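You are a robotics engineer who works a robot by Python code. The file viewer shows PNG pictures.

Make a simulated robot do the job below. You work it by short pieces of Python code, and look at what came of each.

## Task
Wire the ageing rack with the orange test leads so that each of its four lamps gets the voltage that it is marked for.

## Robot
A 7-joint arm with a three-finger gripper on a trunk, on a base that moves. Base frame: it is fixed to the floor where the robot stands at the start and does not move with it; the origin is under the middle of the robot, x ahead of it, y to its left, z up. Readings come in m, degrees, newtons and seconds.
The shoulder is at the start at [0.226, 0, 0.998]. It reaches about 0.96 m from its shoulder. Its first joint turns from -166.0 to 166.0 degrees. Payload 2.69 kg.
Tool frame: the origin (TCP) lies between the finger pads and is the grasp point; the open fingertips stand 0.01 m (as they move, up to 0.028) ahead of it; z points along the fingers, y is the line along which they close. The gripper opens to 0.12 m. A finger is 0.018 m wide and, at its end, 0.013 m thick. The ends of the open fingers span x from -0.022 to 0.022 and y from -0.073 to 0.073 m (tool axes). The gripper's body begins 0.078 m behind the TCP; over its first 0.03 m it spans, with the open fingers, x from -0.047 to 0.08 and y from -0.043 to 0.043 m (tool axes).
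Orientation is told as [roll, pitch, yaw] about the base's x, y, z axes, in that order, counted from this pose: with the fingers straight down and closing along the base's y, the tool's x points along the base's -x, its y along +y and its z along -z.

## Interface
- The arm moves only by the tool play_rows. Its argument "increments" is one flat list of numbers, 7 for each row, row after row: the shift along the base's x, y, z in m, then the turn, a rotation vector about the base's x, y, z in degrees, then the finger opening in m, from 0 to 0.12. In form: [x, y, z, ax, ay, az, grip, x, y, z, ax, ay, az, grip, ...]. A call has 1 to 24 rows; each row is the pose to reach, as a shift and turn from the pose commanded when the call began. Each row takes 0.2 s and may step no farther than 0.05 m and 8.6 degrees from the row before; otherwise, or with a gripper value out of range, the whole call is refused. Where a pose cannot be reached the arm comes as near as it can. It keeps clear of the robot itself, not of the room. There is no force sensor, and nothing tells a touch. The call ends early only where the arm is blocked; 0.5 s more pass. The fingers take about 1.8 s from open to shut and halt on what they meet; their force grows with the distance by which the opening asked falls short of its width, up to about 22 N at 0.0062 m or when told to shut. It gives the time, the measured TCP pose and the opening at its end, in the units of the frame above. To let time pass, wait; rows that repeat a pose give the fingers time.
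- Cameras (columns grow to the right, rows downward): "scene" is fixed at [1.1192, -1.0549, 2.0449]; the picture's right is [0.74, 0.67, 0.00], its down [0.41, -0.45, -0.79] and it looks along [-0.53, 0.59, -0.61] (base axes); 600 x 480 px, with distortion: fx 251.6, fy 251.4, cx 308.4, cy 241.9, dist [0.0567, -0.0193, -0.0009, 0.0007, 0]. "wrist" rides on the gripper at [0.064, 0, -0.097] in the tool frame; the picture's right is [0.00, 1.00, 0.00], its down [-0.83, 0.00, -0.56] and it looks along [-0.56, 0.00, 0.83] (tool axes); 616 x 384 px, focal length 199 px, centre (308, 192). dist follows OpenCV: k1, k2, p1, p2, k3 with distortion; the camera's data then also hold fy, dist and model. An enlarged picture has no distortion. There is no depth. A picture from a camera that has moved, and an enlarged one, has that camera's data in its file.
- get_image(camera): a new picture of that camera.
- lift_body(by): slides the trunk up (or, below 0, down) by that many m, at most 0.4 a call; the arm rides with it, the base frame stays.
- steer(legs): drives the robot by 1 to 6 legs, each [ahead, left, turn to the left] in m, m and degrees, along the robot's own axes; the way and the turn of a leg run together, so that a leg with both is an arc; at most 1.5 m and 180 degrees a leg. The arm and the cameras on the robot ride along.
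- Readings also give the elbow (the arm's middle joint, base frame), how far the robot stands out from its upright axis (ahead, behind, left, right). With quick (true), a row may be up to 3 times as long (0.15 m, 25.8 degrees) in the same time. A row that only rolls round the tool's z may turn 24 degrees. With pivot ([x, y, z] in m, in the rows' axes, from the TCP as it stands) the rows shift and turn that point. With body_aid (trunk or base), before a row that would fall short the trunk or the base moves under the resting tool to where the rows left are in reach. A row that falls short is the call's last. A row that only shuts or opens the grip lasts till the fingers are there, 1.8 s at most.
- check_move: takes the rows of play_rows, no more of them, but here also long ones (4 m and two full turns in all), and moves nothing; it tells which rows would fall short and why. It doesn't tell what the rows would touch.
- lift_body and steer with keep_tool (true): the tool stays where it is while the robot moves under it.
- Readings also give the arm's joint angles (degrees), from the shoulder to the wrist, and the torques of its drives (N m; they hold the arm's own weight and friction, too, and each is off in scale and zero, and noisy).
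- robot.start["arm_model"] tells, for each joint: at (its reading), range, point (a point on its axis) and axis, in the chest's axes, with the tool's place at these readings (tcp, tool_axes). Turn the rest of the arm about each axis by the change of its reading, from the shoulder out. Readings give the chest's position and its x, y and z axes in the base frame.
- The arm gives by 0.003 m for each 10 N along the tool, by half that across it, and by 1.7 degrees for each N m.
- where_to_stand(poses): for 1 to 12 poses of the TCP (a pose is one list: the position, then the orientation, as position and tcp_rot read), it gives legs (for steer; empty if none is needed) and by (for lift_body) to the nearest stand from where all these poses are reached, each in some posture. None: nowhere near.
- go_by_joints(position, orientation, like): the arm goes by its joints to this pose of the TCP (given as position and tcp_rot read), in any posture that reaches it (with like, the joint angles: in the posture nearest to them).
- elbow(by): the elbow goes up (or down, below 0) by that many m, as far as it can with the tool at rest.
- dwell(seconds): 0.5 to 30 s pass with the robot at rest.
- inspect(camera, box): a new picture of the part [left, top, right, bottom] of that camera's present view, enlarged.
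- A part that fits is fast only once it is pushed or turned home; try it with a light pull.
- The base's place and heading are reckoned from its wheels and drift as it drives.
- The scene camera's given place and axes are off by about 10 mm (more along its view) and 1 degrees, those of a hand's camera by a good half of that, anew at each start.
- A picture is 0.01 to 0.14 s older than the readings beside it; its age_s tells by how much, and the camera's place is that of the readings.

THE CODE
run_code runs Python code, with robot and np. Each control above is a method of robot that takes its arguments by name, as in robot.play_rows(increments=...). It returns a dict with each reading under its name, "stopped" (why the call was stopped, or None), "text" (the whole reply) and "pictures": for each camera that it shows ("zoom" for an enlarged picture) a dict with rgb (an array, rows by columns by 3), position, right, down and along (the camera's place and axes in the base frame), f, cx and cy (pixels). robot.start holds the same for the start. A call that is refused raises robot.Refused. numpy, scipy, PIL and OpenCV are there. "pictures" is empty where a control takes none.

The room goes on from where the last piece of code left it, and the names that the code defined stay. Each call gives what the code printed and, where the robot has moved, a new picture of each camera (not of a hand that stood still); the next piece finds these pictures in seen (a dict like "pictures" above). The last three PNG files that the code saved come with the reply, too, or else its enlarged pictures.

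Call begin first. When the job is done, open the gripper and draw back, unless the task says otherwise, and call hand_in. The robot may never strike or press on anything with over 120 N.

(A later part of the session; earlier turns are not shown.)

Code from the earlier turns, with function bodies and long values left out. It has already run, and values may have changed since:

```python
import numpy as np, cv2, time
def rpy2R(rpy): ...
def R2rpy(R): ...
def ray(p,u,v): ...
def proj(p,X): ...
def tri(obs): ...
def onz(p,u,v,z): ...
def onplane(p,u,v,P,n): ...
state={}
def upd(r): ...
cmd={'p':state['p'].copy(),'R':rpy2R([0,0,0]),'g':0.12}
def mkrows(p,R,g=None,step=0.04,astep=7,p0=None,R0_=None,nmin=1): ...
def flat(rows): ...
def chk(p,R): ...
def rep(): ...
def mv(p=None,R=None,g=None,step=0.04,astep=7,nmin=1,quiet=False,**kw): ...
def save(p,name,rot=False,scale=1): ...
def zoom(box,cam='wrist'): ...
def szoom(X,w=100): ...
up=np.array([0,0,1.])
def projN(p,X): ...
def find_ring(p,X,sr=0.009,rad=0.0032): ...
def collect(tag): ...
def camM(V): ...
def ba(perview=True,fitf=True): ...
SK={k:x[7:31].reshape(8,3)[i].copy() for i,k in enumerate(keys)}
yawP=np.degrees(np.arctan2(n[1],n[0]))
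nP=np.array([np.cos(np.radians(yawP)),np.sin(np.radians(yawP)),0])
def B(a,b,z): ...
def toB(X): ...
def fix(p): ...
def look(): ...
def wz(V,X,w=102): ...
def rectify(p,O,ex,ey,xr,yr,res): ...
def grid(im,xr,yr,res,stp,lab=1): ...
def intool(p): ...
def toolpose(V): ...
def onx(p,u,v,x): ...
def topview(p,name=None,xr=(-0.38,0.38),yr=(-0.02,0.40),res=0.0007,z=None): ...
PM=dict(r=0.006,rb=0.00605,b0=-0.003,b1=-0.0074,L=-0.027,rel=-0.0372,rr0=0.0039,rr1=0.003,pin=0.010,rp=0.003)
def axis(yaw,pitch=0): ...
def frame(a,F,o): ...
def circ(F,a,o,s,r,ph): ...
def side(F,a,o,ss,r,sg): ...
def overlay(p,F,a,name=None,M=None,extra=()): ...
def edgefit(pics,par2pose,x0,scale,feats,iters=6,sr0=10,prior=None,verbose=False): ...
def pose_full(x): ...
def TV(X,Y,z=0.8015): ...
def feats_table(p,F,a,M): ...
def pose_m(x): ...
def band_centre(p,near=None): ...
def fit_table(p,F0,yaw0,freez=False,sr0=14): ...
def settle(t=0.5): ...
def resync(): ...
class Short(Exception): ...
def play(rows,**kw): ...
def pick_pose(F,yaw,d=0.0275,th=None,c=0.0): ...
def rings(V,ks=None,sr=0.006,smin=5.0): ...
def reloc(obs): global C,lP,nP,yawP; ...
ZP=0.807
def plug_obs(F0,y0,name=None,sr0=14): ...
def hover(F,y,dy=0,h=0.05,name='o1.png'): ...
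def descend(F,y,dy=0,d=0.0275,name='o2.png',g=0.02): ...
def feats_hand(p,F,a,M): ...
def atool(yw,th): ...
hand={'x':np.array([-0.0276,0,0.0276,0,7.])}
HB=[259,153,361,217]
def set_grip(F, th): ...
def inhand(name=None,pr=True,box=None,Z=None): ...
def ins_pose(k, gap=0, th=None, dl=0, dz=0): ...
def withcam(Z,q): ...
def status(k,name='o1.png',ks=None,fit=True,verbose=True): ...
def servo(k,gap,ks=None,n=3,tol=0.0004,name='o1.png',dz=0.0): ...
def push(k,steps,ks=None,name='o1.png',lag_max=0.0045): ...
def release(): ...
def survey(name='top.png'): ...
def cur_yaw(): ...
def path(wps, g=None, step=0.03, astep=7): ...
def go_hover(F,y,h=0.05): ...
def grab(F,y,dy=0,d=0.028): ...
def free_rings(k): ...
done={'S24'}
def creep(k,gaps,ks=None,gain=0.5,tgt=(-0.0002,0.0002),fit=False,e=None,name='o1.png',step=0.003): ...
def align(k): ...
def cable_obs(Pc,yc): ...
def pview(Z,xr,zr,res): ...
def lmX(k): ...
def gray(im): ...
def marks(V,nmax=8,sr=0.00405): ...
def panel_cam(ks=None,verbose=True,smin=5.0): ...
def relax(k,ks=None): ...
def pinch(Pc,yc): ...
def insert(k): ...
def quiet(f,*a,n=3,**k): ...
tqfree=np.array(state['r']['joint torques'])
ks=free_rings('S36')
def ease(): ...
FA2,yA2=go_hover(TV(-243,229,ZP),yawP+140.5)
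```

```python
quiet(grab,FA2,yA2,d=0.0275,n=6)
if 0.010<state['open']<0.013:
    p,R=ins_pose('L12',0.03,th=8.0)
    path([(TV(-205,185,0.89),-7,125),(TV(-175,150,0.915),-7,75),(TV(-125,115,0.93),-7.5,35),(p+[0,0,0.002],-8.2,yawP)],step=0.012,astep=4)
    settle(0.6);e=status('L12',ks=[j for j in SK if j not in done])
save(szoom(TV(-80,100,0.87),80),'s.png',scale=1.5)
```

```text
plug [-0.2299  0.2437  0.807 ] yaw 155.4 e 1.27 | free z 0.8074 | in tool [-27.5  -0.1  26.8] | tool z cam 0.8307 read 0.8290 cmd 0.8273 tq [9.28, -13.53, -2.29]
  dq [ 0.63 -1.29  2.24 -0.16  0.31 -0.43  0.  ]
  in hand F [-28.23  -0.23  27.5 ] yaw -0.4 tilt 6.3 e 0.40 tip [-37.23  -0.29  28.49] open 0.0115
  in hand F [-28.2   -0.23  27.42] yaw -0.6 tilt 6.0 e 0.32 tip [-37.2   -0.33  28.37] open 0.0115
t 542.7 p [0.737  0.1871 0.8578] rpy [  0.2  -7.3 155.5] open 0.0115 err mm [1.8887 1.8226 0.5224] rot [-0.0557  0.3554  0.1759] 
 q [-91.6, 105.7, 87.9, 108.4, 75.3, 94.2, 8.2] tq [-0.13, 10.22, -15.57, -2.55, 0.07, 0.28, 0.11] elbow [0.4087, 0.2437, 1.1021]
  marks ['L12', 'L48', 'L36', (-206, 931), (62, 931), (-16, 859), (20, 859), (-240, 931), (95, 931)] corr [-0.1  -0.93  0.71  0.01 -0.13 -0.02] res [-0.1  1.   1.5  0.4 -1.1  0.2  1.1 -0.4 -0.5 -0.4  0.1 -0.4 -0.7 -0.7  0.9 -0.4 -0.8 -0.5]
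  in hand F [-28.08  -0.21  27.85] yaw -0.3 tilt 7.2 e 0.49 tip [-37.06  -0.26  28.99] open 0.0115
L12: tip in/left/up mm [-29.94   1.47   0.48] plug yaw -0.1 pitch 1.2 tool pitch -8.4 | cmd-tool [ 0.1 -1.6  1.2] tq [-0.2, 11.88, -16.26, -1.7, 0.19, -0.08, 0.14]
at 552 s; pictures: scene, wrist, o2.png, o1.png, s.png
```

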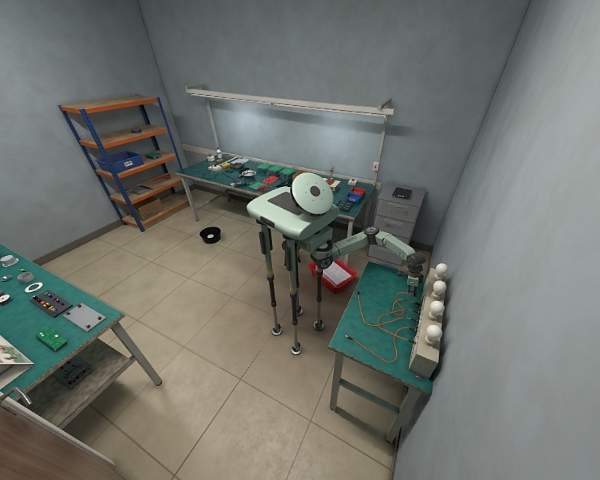

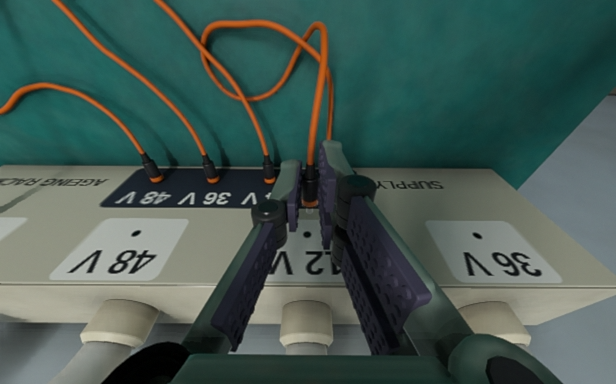

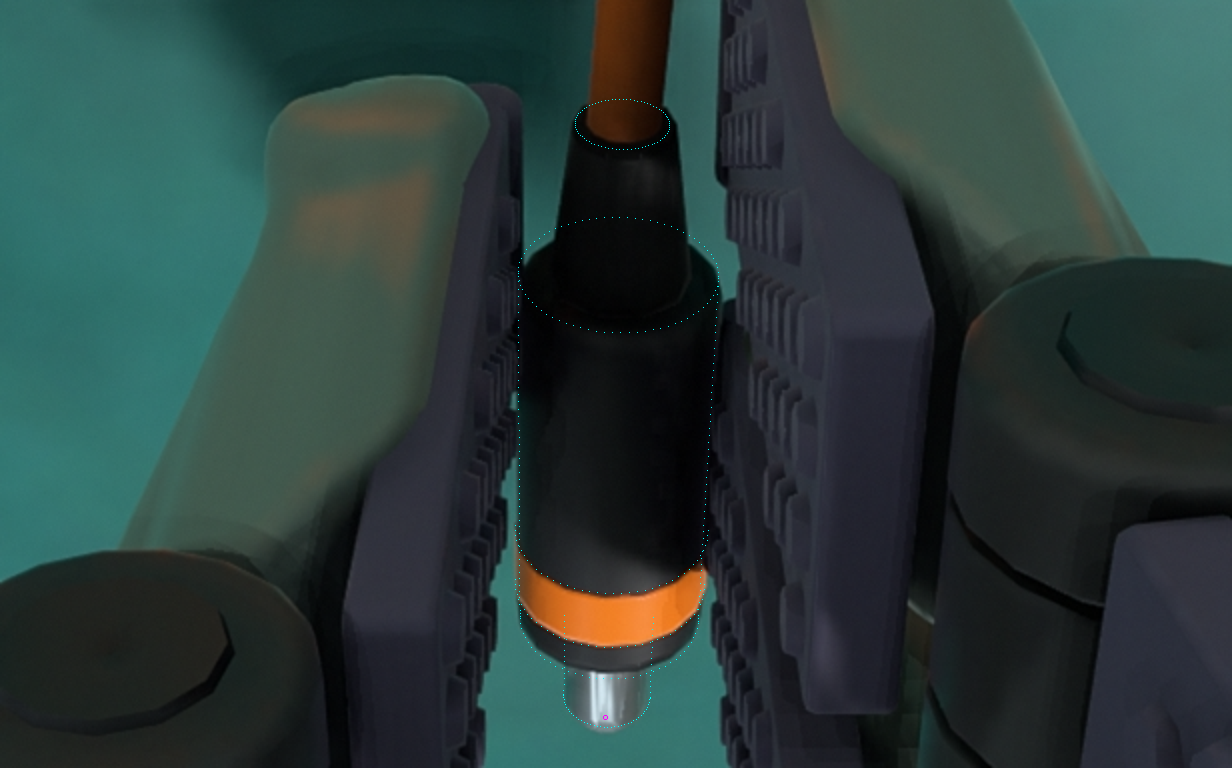

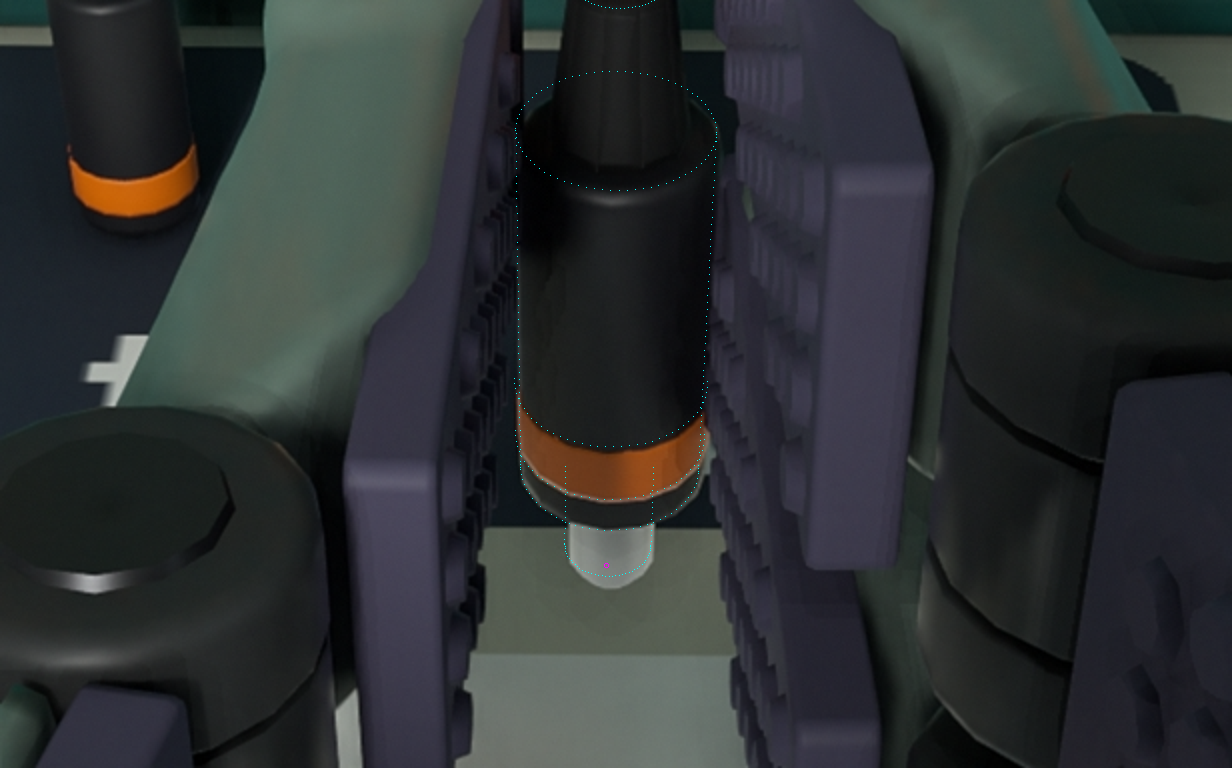

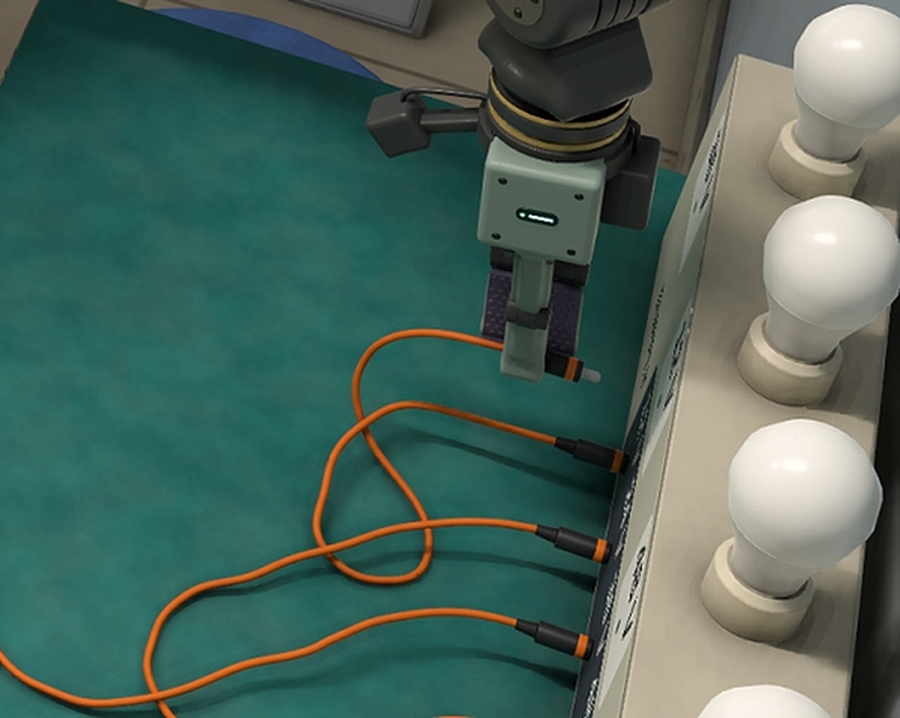

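```python
e=quiet(align,'L12');tqfree=np.array(state['r']['joint torques']);ok=insert('L12')
if ok: e=quiet(relax,'L12')
```

```text
L12: tip in/left/up mm [-5.84  0.11  1.27] plug yaw -0.1 pitch 1.2 tool pitch -8.5 | cmd-tool [ 0.2 -0.9 -1.2] tq [-0.11, 12.19, -16.47, -1.46, 0.2, -0.14, 0.1]
L12: tip in/left/up mm [-2.33 -1.23 -0.05] plug yaw -0.1 pitch 1.2 tool pitch -8.5 | cmd-tool [ 0.   0.3 -0.4] tq [0.18, 12.35, -16.36, -1.55, 0.18, -0.1, 0.11]
L12: tip in/left/up mm [-1.45 -0.73 -0.13] plug yaw -0.1 pitch 1.2 tool pitch -8.5 | cmd-tool [-0.6  0.3 -0.2] tq [0.05, 12.39, -16.36, -1.32, 0.18, -0.15, 0.11]
  in [ 1.07 -0.01  0.1 ] lag 1.0 slip -0.0 tilt 7.6 T 0.73
  in [ 2.03 -0.03  0.12] lag 2.0 slip -0.0 tilt 7.6 T 1.10
  in [3.93 0.02 0.12] lag 2.0 slip -0.0 tilt 7.6 T 2.04
  in [ 4.67 -0.02  0.15] lag 3.1 slip -0.0 tilt 7.5 T 2.60
  in [ 8.09 -0.02  0.27] lag 1.8 slip -0.1 tilt 7.4 T 1.97
  in [ 8.09 -0.02  0.26] lag 3.0 slip -0.1 tilt 7.4 T 1.98
  in [ 8.75 -0.05  0.3 ] lag 3.6 slip -0.1 tilt 7.4 T 2.54
  in [ 8.75 -0.08  0.28] lag 4.6 slip -0.1 tilt 7.3 T 3.15
  in [ 8.71 -0.05  0.44] lag 5.6 slip 0.0 tilt 7.0 T 4.29
HOME
  pull torque 1.04 depth 0.008688538638141102 was 0.008701265133946371
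  in hand F [-27.99  -0.16  28.09] yaw -0.5 tilt 7.9 e 0.63 tip [-36.96  -0.24  29.33] open 0.0115
L12: tip in/left/up mm [ 8.67 -0.09  0.42] plug yaw -0.1 pitch 0.7 tool pitch -8.7 | cmd-tool [-0.3 -0.3 -1. ] tq [0.66, 12.77, -16.39, -0.26, -0.34, 0.15, 0.15]
at 574 s; pictures: scene, wrist, o1.png
```

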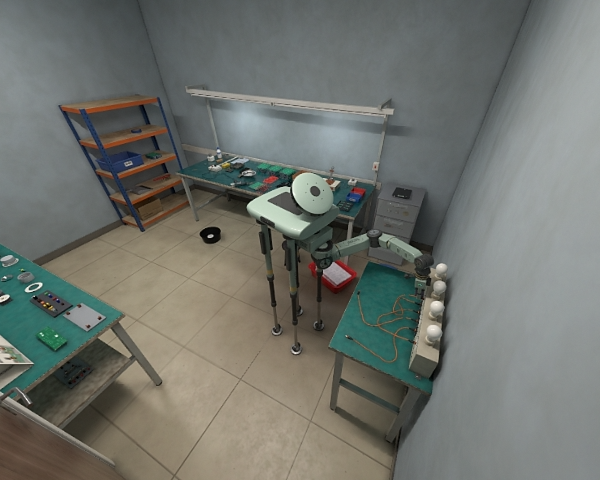

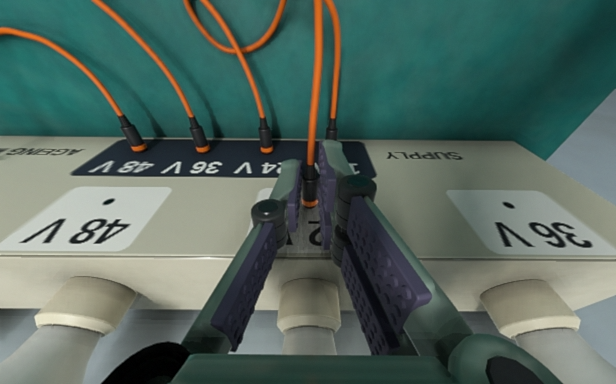

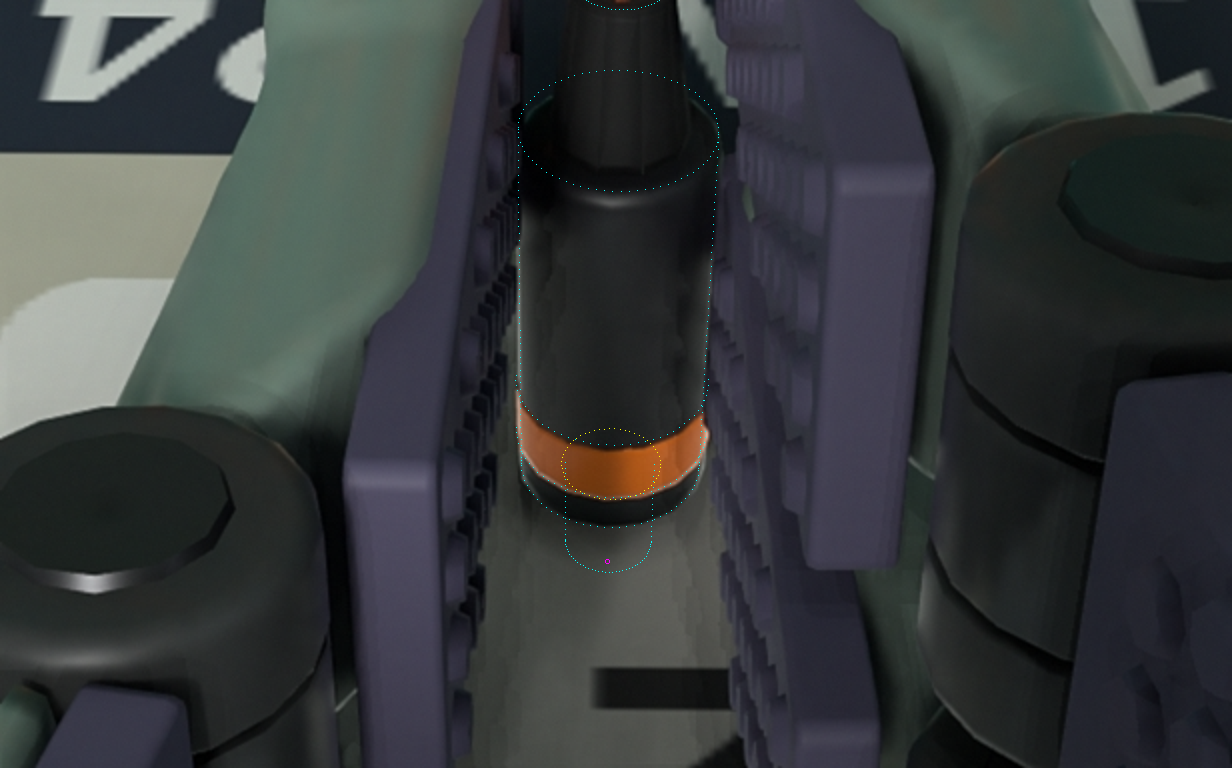

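```python
done.add('L12');release()
mv(TV(-70,200,0.98),quiet=True)
print(chk(*pick_pose(TV(-60,357,ZP),yawP+90)))
FC2,yC2=go_hover(TV(-60,357,ZP),yawP+91)
```

```text
every row is in reach
  plug [-0.3588  0.059   0.807 ] yaw 109.9 e 0.55 | free z 0.8060 | in tool [-21.1   2.   76.7] | tool z cam 0.8794 read 0.8806 cmd 0.8813 tq [6.31, -11.14, -4.37]
t 584.0 p [ 0.6399 -0.0404  0.8806] rpy [  0.2  -7.2 105.8] open 0.0296 err mm [ 1.1429  0.2342 -0.6776] rot [ 0.138   0.2456 -0.1464] 
 q [-85.6, 109.9, 71.2, 144.3, 64.9, 91.3, 13.9] tq [0.04, 6.31, -11.14, -4.37, 0.07, 0.31, 0.09] elbow [0.4402, 0.2268, 1.1293]
at 584 s; pictures: scene, wrist, o1.png
```

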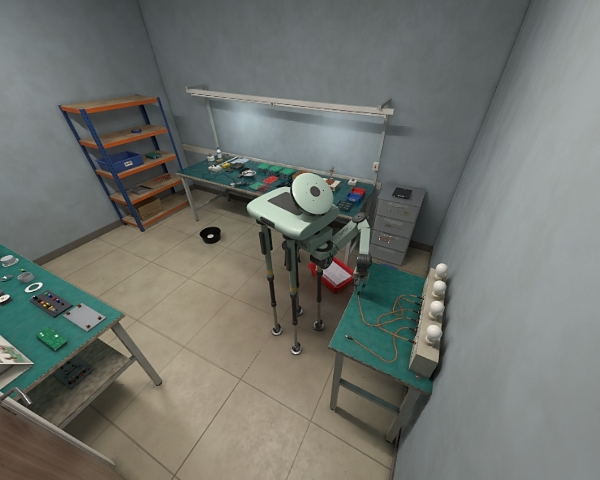

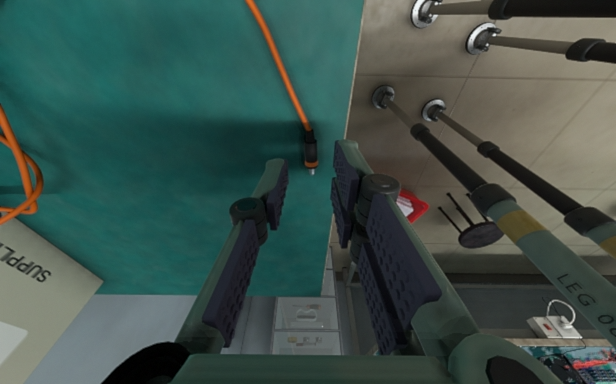

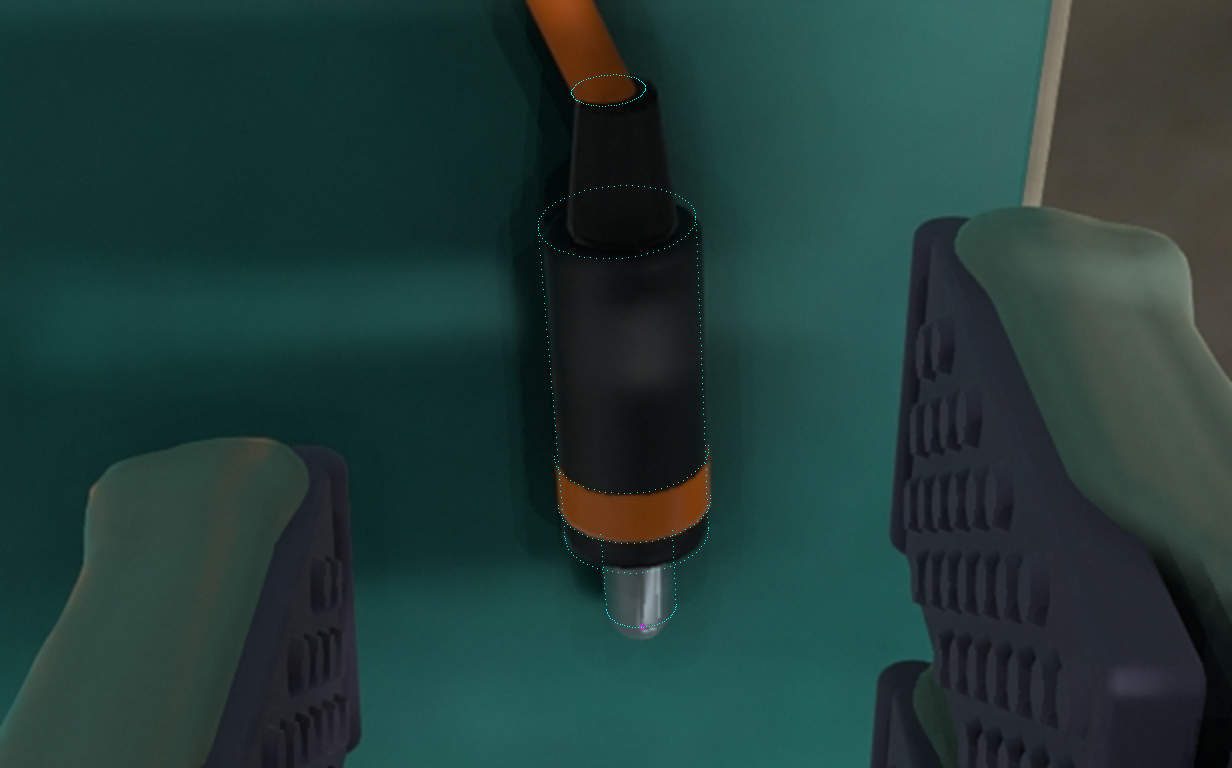

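```python
quiet(grab,FC2,yC2,dy=-1.5,d=0.0275,n=8)
if 0.010<state['open']<0.013:
    p,R=ins_pose('L36',0.03,th=8.0)
    path([(TV(-110,300,0.885),-7,85),(TV(-190,215,0.915),-7,50),(TV(-222,130,0.93),-7.5,25),(p+[0,0,0.002],-8.2,yawP)],step=0.012,astep=4)
    settle(0.6);e=status('L36',ks=[j for j in SK if j not in done])
save(szoom(TV(-80,100,0.87),110),'s.png',scale=1.5)
```

```text
plug [-0.358   0.0591  0.807 ] yaw 110.5 e 0.80 | free z 0.8068 | in tool [-27.6   0.5  27.9] | tool z cam 0.8310 read 0.8298 cmd 0.8303 tq [6.63, -11.24, -2.83]
  plug [-0.358   0.0591  0.807 ] yaw 110.5 e 0.76 | free z 0.8068 | in tool [-28.1   0.6  27.5] | tool z cam 0.8306 read 0.8294 cmd 0.8288 tq [5.96, -10.67, -2.86]
  plug [-0.3581  0.0585  0.807 ] yaw 109.0 e 0.60 | free z 0.8082 | in tool [-26.5   0.7  25.2] | tool z cam 0.8299 read 0.8293 cmd 0.8273 tq [6.28, -9.72, -3.48]
  dq [ 0.87 -0.16  1.71 -0.36  0.52 -0.87 -0.03]
  in hand F [-29.08   0.01  27.59] yaw 1.6 tilt 6.3 e 0.91 tip [-38.08   0.26  28.57] open 0.0119
  in hand F [-28.92   0.03  27.19] yaw 1.3 tilt 5.3 e 0.62 tip [-37.93   0.24  28.02] open 0.0119
t 594.2 p [ 0.6394 -0.0433  0.8579] rpy [  0.4  -7.2 107.6] open 0.0119 err mm [ 1.0385 -0.3486  0.6224] rot [0.0705 0.4388 0.0205] 
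 q [-84.5, 109.5, 75.5, 145.5, 68.2, 89.0, 10.6] tq [-0.02, 5.95, -11.35, -3.83, 0.07, 0.22, 0.08] elbow [0.4486, 0.2332, 1.1308]
  marks ['L36', (-88, 931), (-170, 835), (-55, 931), (-108, 859), (-44, 859)] corr [-1.61 -0.37  1.34 -0.06  0.01 -0.07] res [ 0.3  0.2 -0.2 -0.3  0.2 -0.4  0.4 -0.3 -1.   0.2 -0.4  0.4]
  in hand F [-28.7    0.19  27.39] yaw 1.7 tilt 5.8 e 0.82 tip [-37.7    0.47  28.31] open 0.0119
L36: tip in/left/up mm [-28.99   0.06   4.62] plug yaw 1.6 pitch 2.4 tool pitch -8.3 | cmd-tool [-1.1  1.2 -2.8] tq [-0.06, 12.49, -16.48, -1.23, 0.12, -0.19, 0.1]
at 602 s; pictures: scene, wrist, o2.png, o1.png, s.png
```

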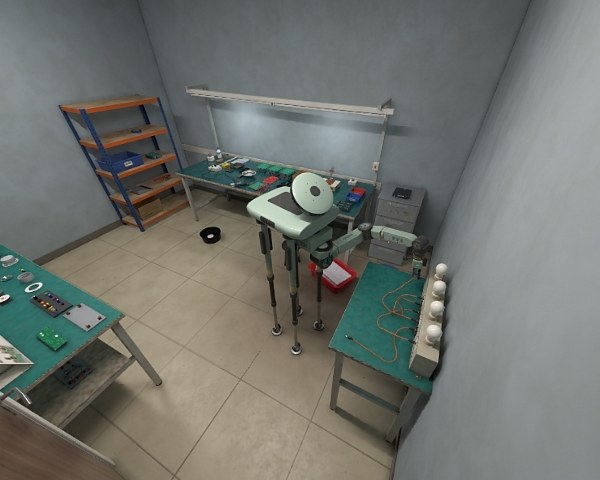

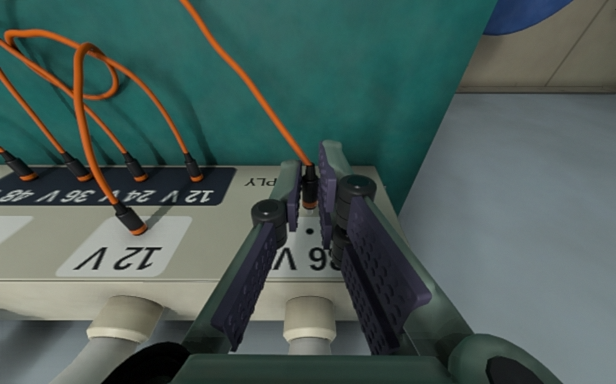

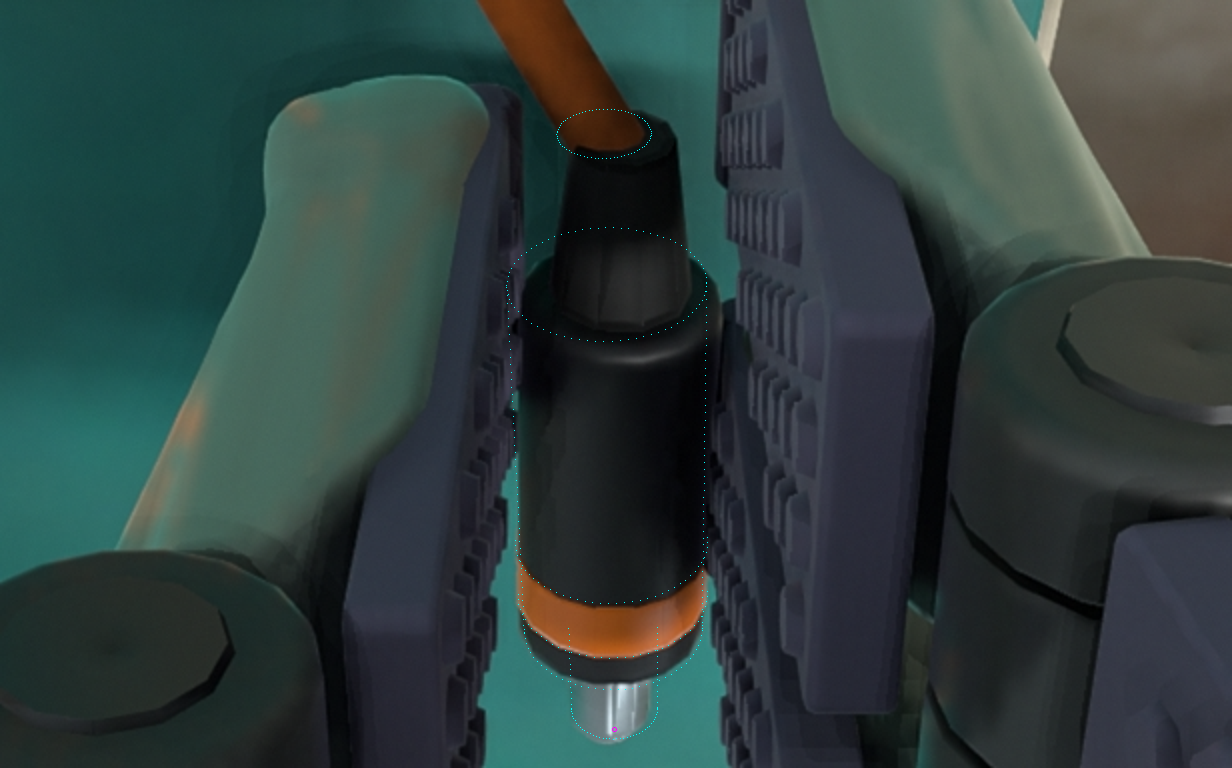

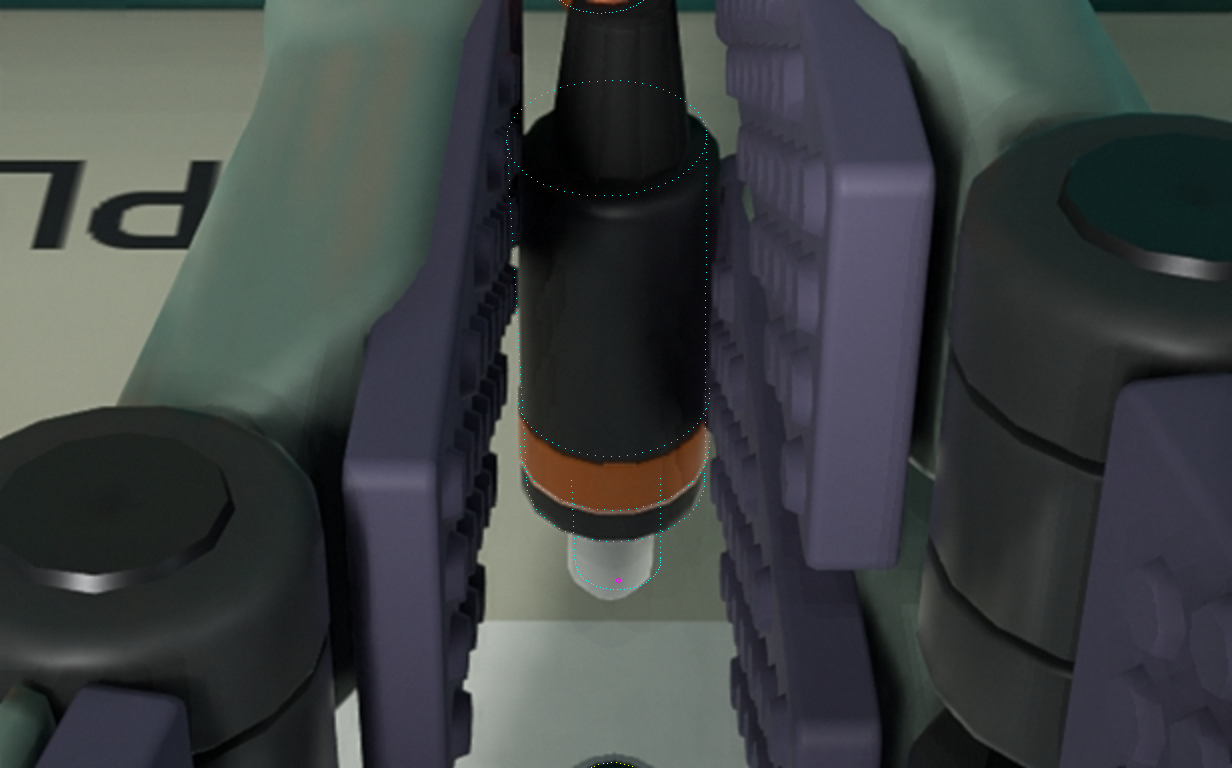

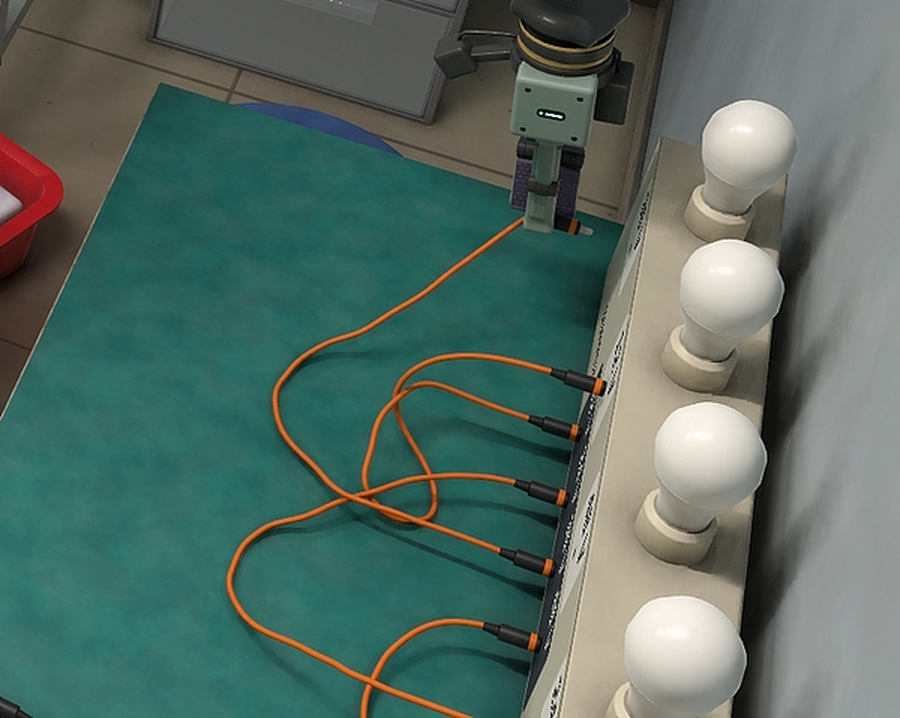

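```python
inhand_full=inhand
def inhand_band(name=None,pr=True,box=None,Z=None):
    Zw=fix(zoom(box or HB));Z=intool(Zw)
    a=atool(-0.3,6.7);x0=hand['x']
    def pp(y): return np.array([-0.007,y[1],hand['zg']])+y[0]*a,a,PM
    def fb(p,F,a,M): f=feats_hand(p,F,a,M);return [f[0],f[1],f[2],f[4]]
    y,e,cnt,o=edgefit([Z],pp,[(x0[0]+0.007)/a[0],0],np.array([1e-3]*2),fb,sr0=14,iters=7)
    F,_,_=pp(y);x=np.array(list(F)+[-0.3,6.7]);hand['x']=x
    if pr: print('  in hand F',np.round(x[:3]*1000,2),'e %.2f'%e,'open',state['open'])
    if name: overlay(Z,F,a,name)
    return x
inhand=inhand_band
inhand('o2.png')
e=quiet(align,'L36');tqfree=np.array(state['r']['joint torques']);ok=insert('L36')
if ok: e=quiet(relax,'L36')
```

```text
in hand F [-28.89  -0.04  27.74] e 0.74 open 0.0119
L36: tip in/left/up mm [-9.94  0.13  0.4 ] plug yaw -0.4 pitch 1.4 tool pitch -8.1 | cmd-tool [ 0.6  0.2 -2. ] tq [-0.17, 13.37, -16.28, -0.6, 0.16, -0.12, 0.14]
L36: tip in/left/up mm [-4.58 -0.05  0.18] plug yaw -0.4 pitch 1.5 tool pitch -8.2 | cmd-tool [ 0.2  0.1 -1.9] tq [-0.36, 13.23, -15.97, -0.87, 0.15, -0.12, 0.11]
L36: tip in/left/up mm [-2.45 -0.17 -0.02] plug yaw -0.4 pitch 1.5 tool pitch -8.2 | cmd-tool [ 0.2  0.2 -1.6] tq [-0.16, 13.26, -15.93, -0.75, 0.17, -0.17, 0.1]
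  in [ 0.84  0.26 -0.06] lag 0.3 slip -0.2 tilt 6.7 T 0.62
  in [2.54 0.18 0.  ] lag 0.5 slip -0.1 tilt 6.7 T 1.11
  in [3.49 0.15 0.11] lag 1.5 slip -0.1 tilt 6.7 T 1.82
  in [ 4.36  0.13 -0.04] lag 2.6 slip -0.1 tilt 6.7 T 2.44
  in [ 7.02  0.01 -0.02] lag 2.1 slip -0.1 tilt 6.7 T 1.84
  in [ 8.2   0.09 -0.06] lag 2.1 slip -0.2 tilt 6.7 T 1.87
  in [ 8.76 -0.03  0.12] lag 2.7 slip -0.2 tilt 6.7 T 2.49
  in [8.79 0.08 0.05] lag 3.8 slip -0.3 tilt 6.7 T 3.32
  in [ 9.05  0.01 -0.04] lag 3.8 slip 0.6 tilt 6.7 T 3.80
HOME
  pull torque 0.88 depth 0.008814917865074757 was 0.009051354402037552
  in hand F [-28.27  -0.18  27.67] e 0.78 open 0.0119
L36: tip in/left/up mm [ 8.9  -0.08  0.09] plug yaw -0.4 pitch 1.5 tool pitch -8.2 | cmd-tool [-0.3  0.1 -1.8] tq [0.07, 13.33, -15.47, -0.41, 0.08, -0.04, 0.14]
at 624 s; pictures: scene, wrist, o2.png, o1.png
```

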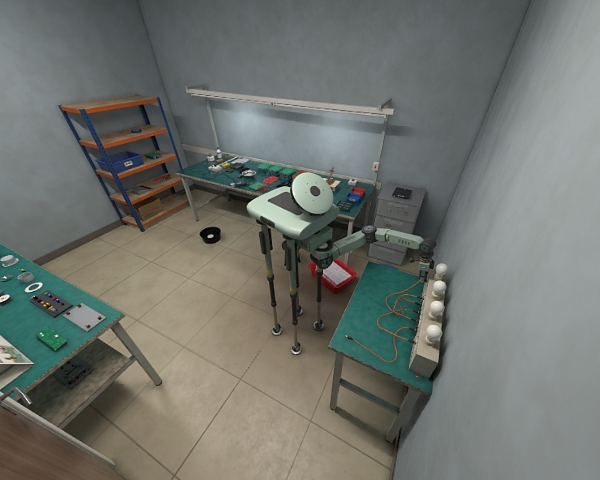

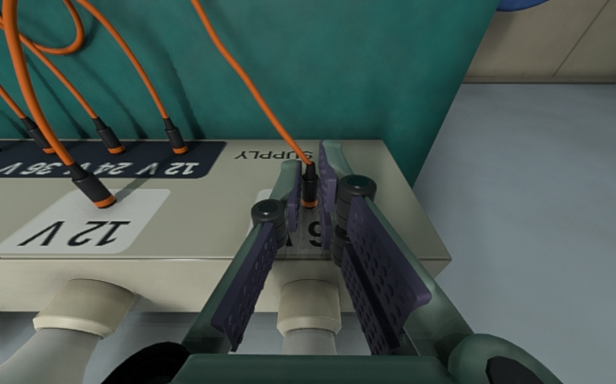

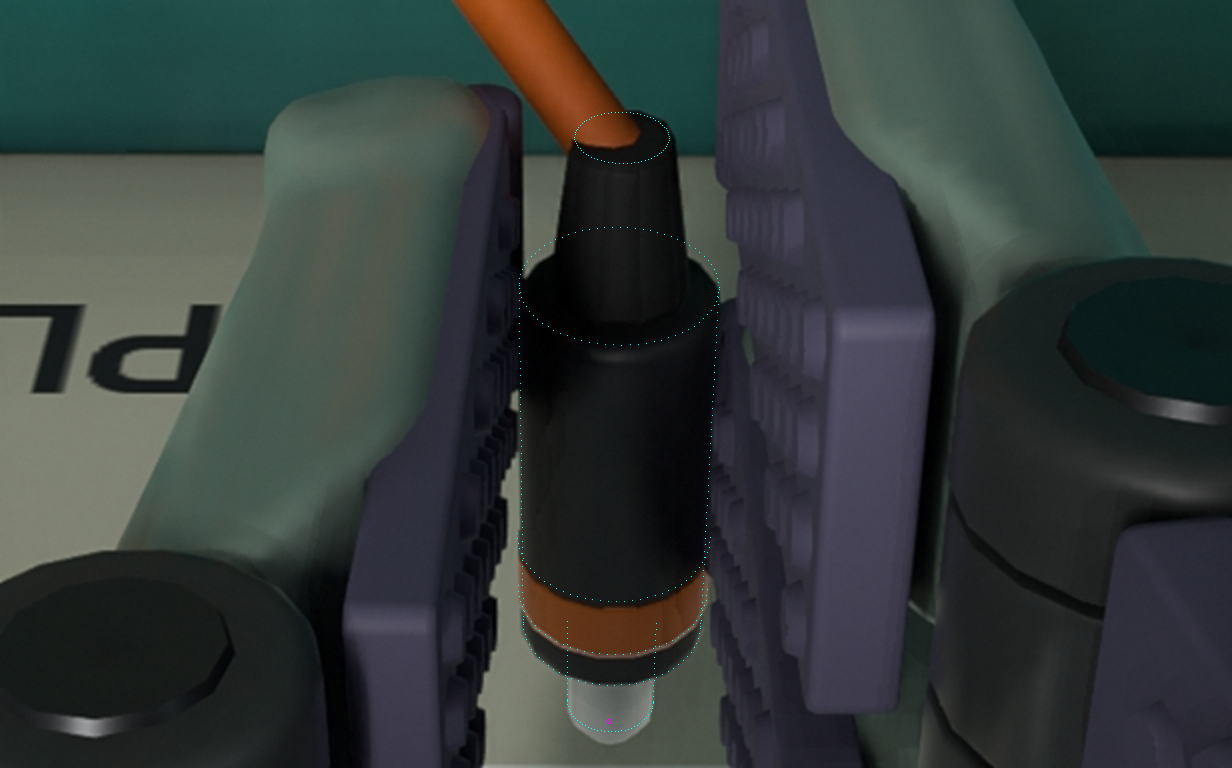

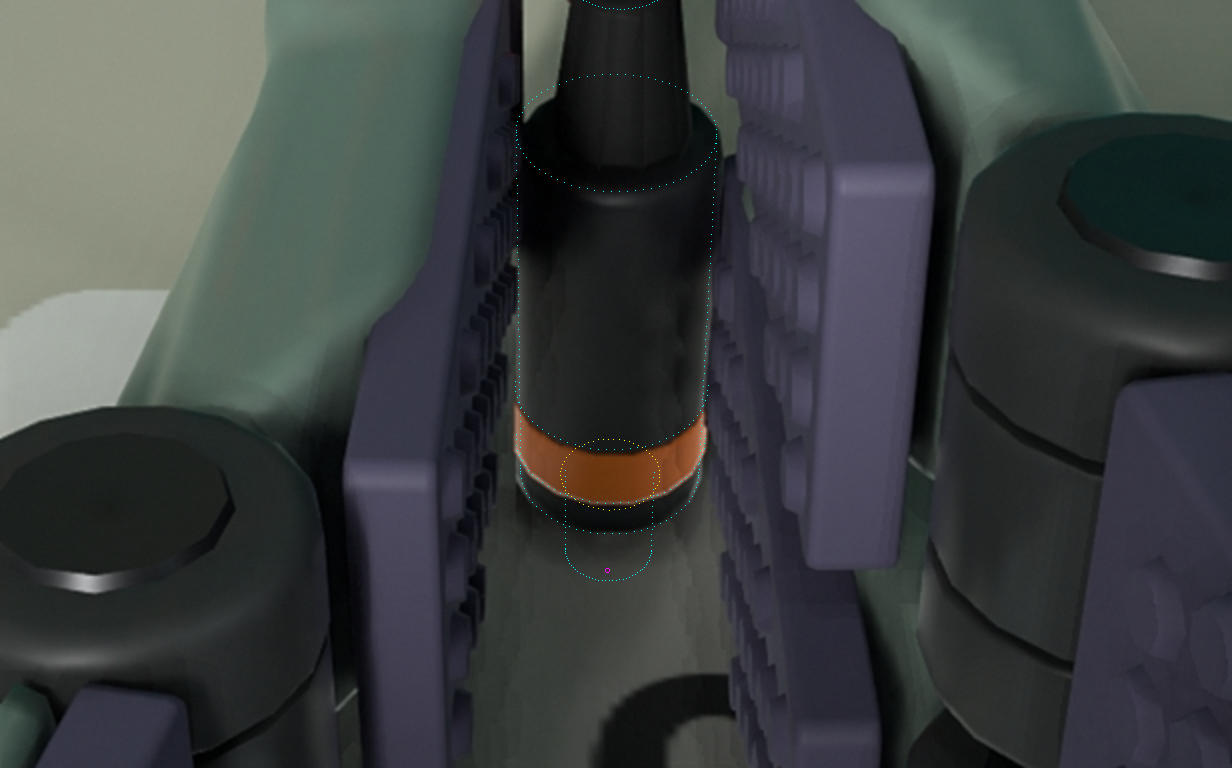

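```python
done.add('L36');release();inhand=inhand_full
mv(TV(-200,200,0.99),quiet=True)
path([(TV(100,250,0.99),-7,90)])
FD2,yD2=go_hover(TV(280,317,ZP),yawP+180)
save(szoom(TV(150,150,0.85),110),'s.png',scale=1.5)
```

```text
plug [-0.3204 -0.2792  0.807 ] yaw 191.9 e 0.99 | free z 0.8054 | in tool [-27.1   0.7  79.2] | tool z cam 0.8808 read 0.8805 cmd 0.8813 tq [10.46, -15.82, -3.05]
t 636.2 p [ 0.7869 -0.3211  0.8805] rpy [   0.1   -6.9 -165.3] open 0.0297 err mm [ 0.6081  0.4813 -0.7776] rot [-0.0704 -0.1221 -0.2591] 
 q [-28.4, 107.7, 86.3, 105.6, 65.0, 88.4, -91.8] tq [-0.21, 10.46, -15.82, -3.05, -0.07, 0.07, 0.12] elbow [0.7027, 0.0346, 1.1145]
at 636 s; pictures: scene, wrist, o1.png, s.png
```

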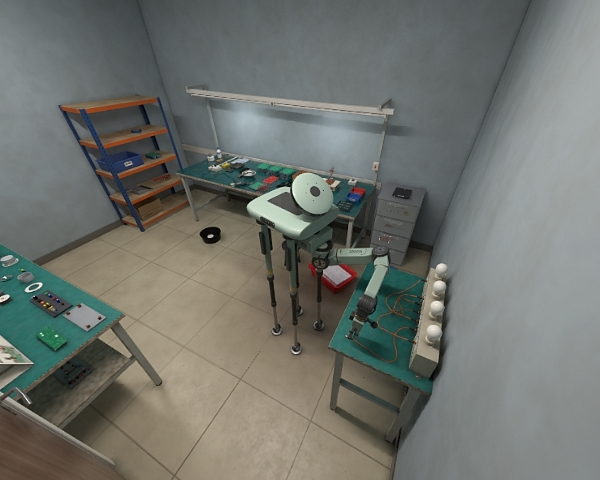

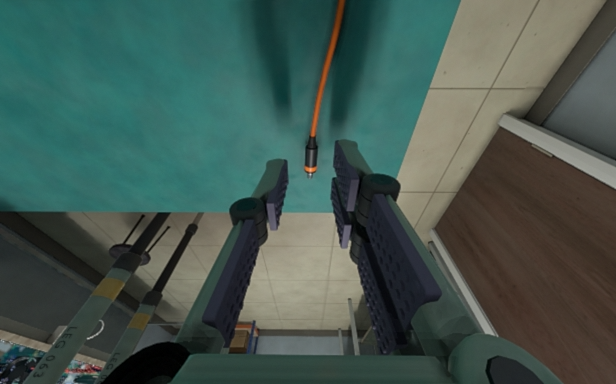

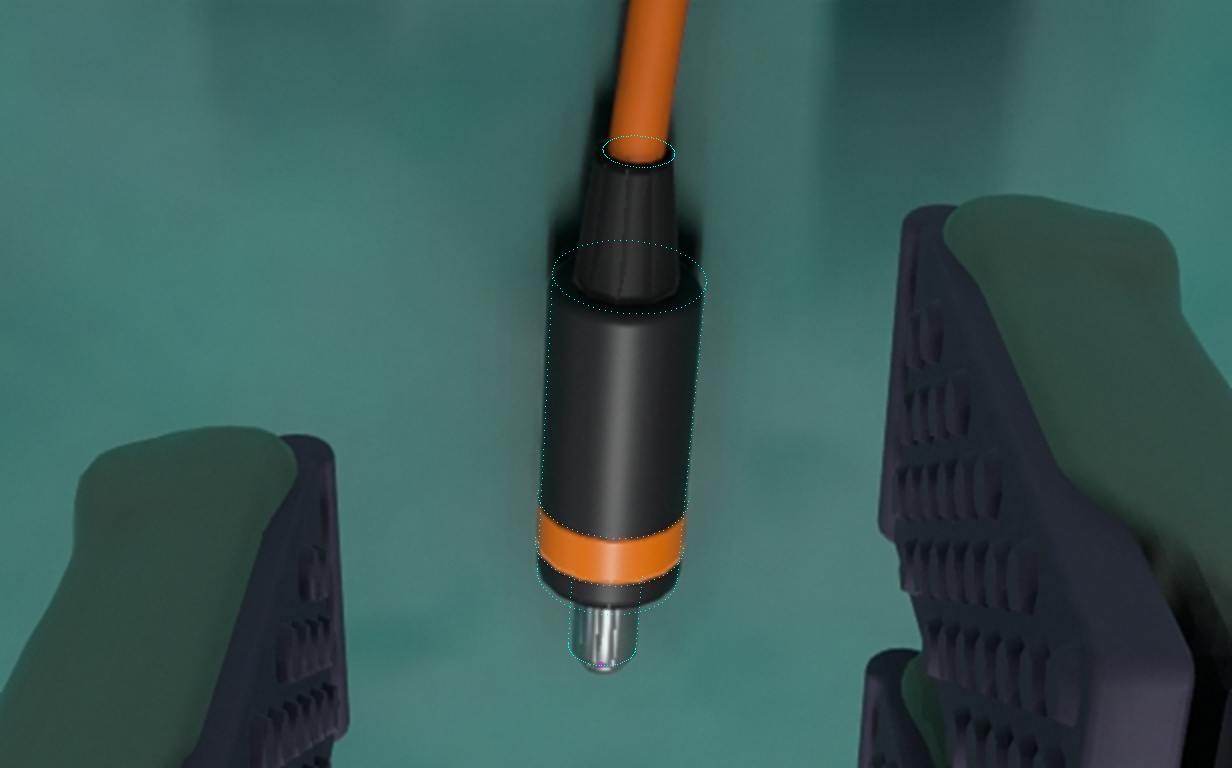

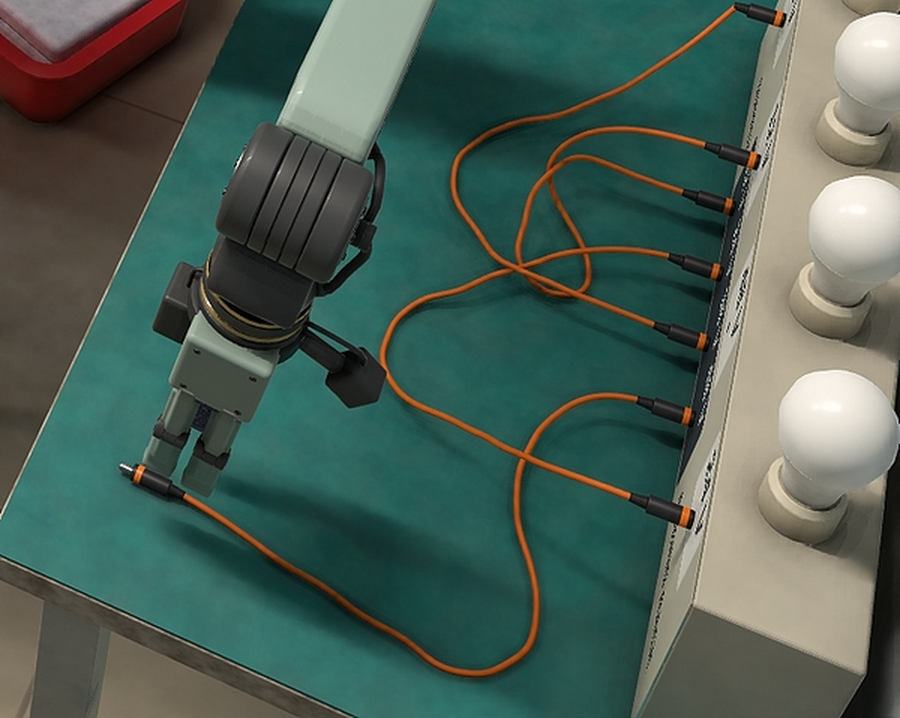

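```python
quiet(grab,FD2,yD2,d=0.0272,n=6)
if 0.010<state['open']<0.013:
    p,R=ins_pose('L48',0.03,th=8.0)
    path([(TV(250,275,0.90),-7,155),(TV(190,230,0.935),-7,105),(TV(120,175,0.945),-7,60),(TV(85,120,0.94),-7.5,25),(p+[0,0,0.002],-8.2,yawP)],step=0.010,astep=4)
    settle(0.6);e=status('L48',ks=[j for j in SK if j not in done])
save(szoom(TV(130,130,0.87),110),'s.png',scale=1.5)
```

```text
plug [-0.32   -0.2797  0.807 ] yaw 192.2 e 0.76 | free z 0.8065 | in tool [-28.7  -0.1  27.3] | tool z cam 0.8302 read 0.8292 cmd 0.8288 tq [9.71, -13.81, -1.8]
  dq [-0.17 -0.67  2.2   0.18  0.16 -0.09  0.03]
  in hand F [-29.68  -0.19  27.44] yaw -0.6 tilt 5.7 e 0.44 tip [-38.69  -0.29  28.35] open 0.0118
  in hand F [-29.69  -0.22  27.46] yaw -0.7 tilt 5.8 e 0.46 tip [-38.7   -0.33  28.37] open 0.0118
t 645.1 p [ 0.784  -0.3238  0.858 ] rpy [   0.1   -6.8 -167.9] open 0.0118 err mm [ 0.6815  0.2579 -0.7776] rot [-0.055  -0.2164 -0.065 ] 
 q [-27.8, 105.9, 87.9, 106.9, 67.3, 87.2, -90.4] tq [-0.21, 10.09, -16.07, -2.55, -0.06, 0.02, 0.09] elbow [0.7071, 0.025, 1.1024]
  marks ['L48', (210, 931), (-55, 931), (-16, 859), (-88, 931), (246, 931), (-44, 859)] corr [-0.06 -0.12  0.5   0.   -0.   -0.09] res [-0.   1.2 -0.3 -0.3 -0.1 -0.3  0.6 -0.2 -0.4 -0.2  0.  -0.3  0.5 -0.2]
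  in hand F [-29.41  -0.08  27.66] yaw -0.1 tilt 6.3 e 0.70 tip [-38.41  -0.1   28.66] open 0.0118
L48: tip in/left/up mm [-29.77  -0.35   1.14] plug yaw 0.1 pitch 2.1 tool pitch -8.4 | cmd-tool [-0.3  0.3  0.9] tq [-0.12, 12.05, -16.18, -1.55, 0.24, -0.01, 0.1]
at 657 s; pictures: scene, wrist, o2.png, o1.png, s.png
```

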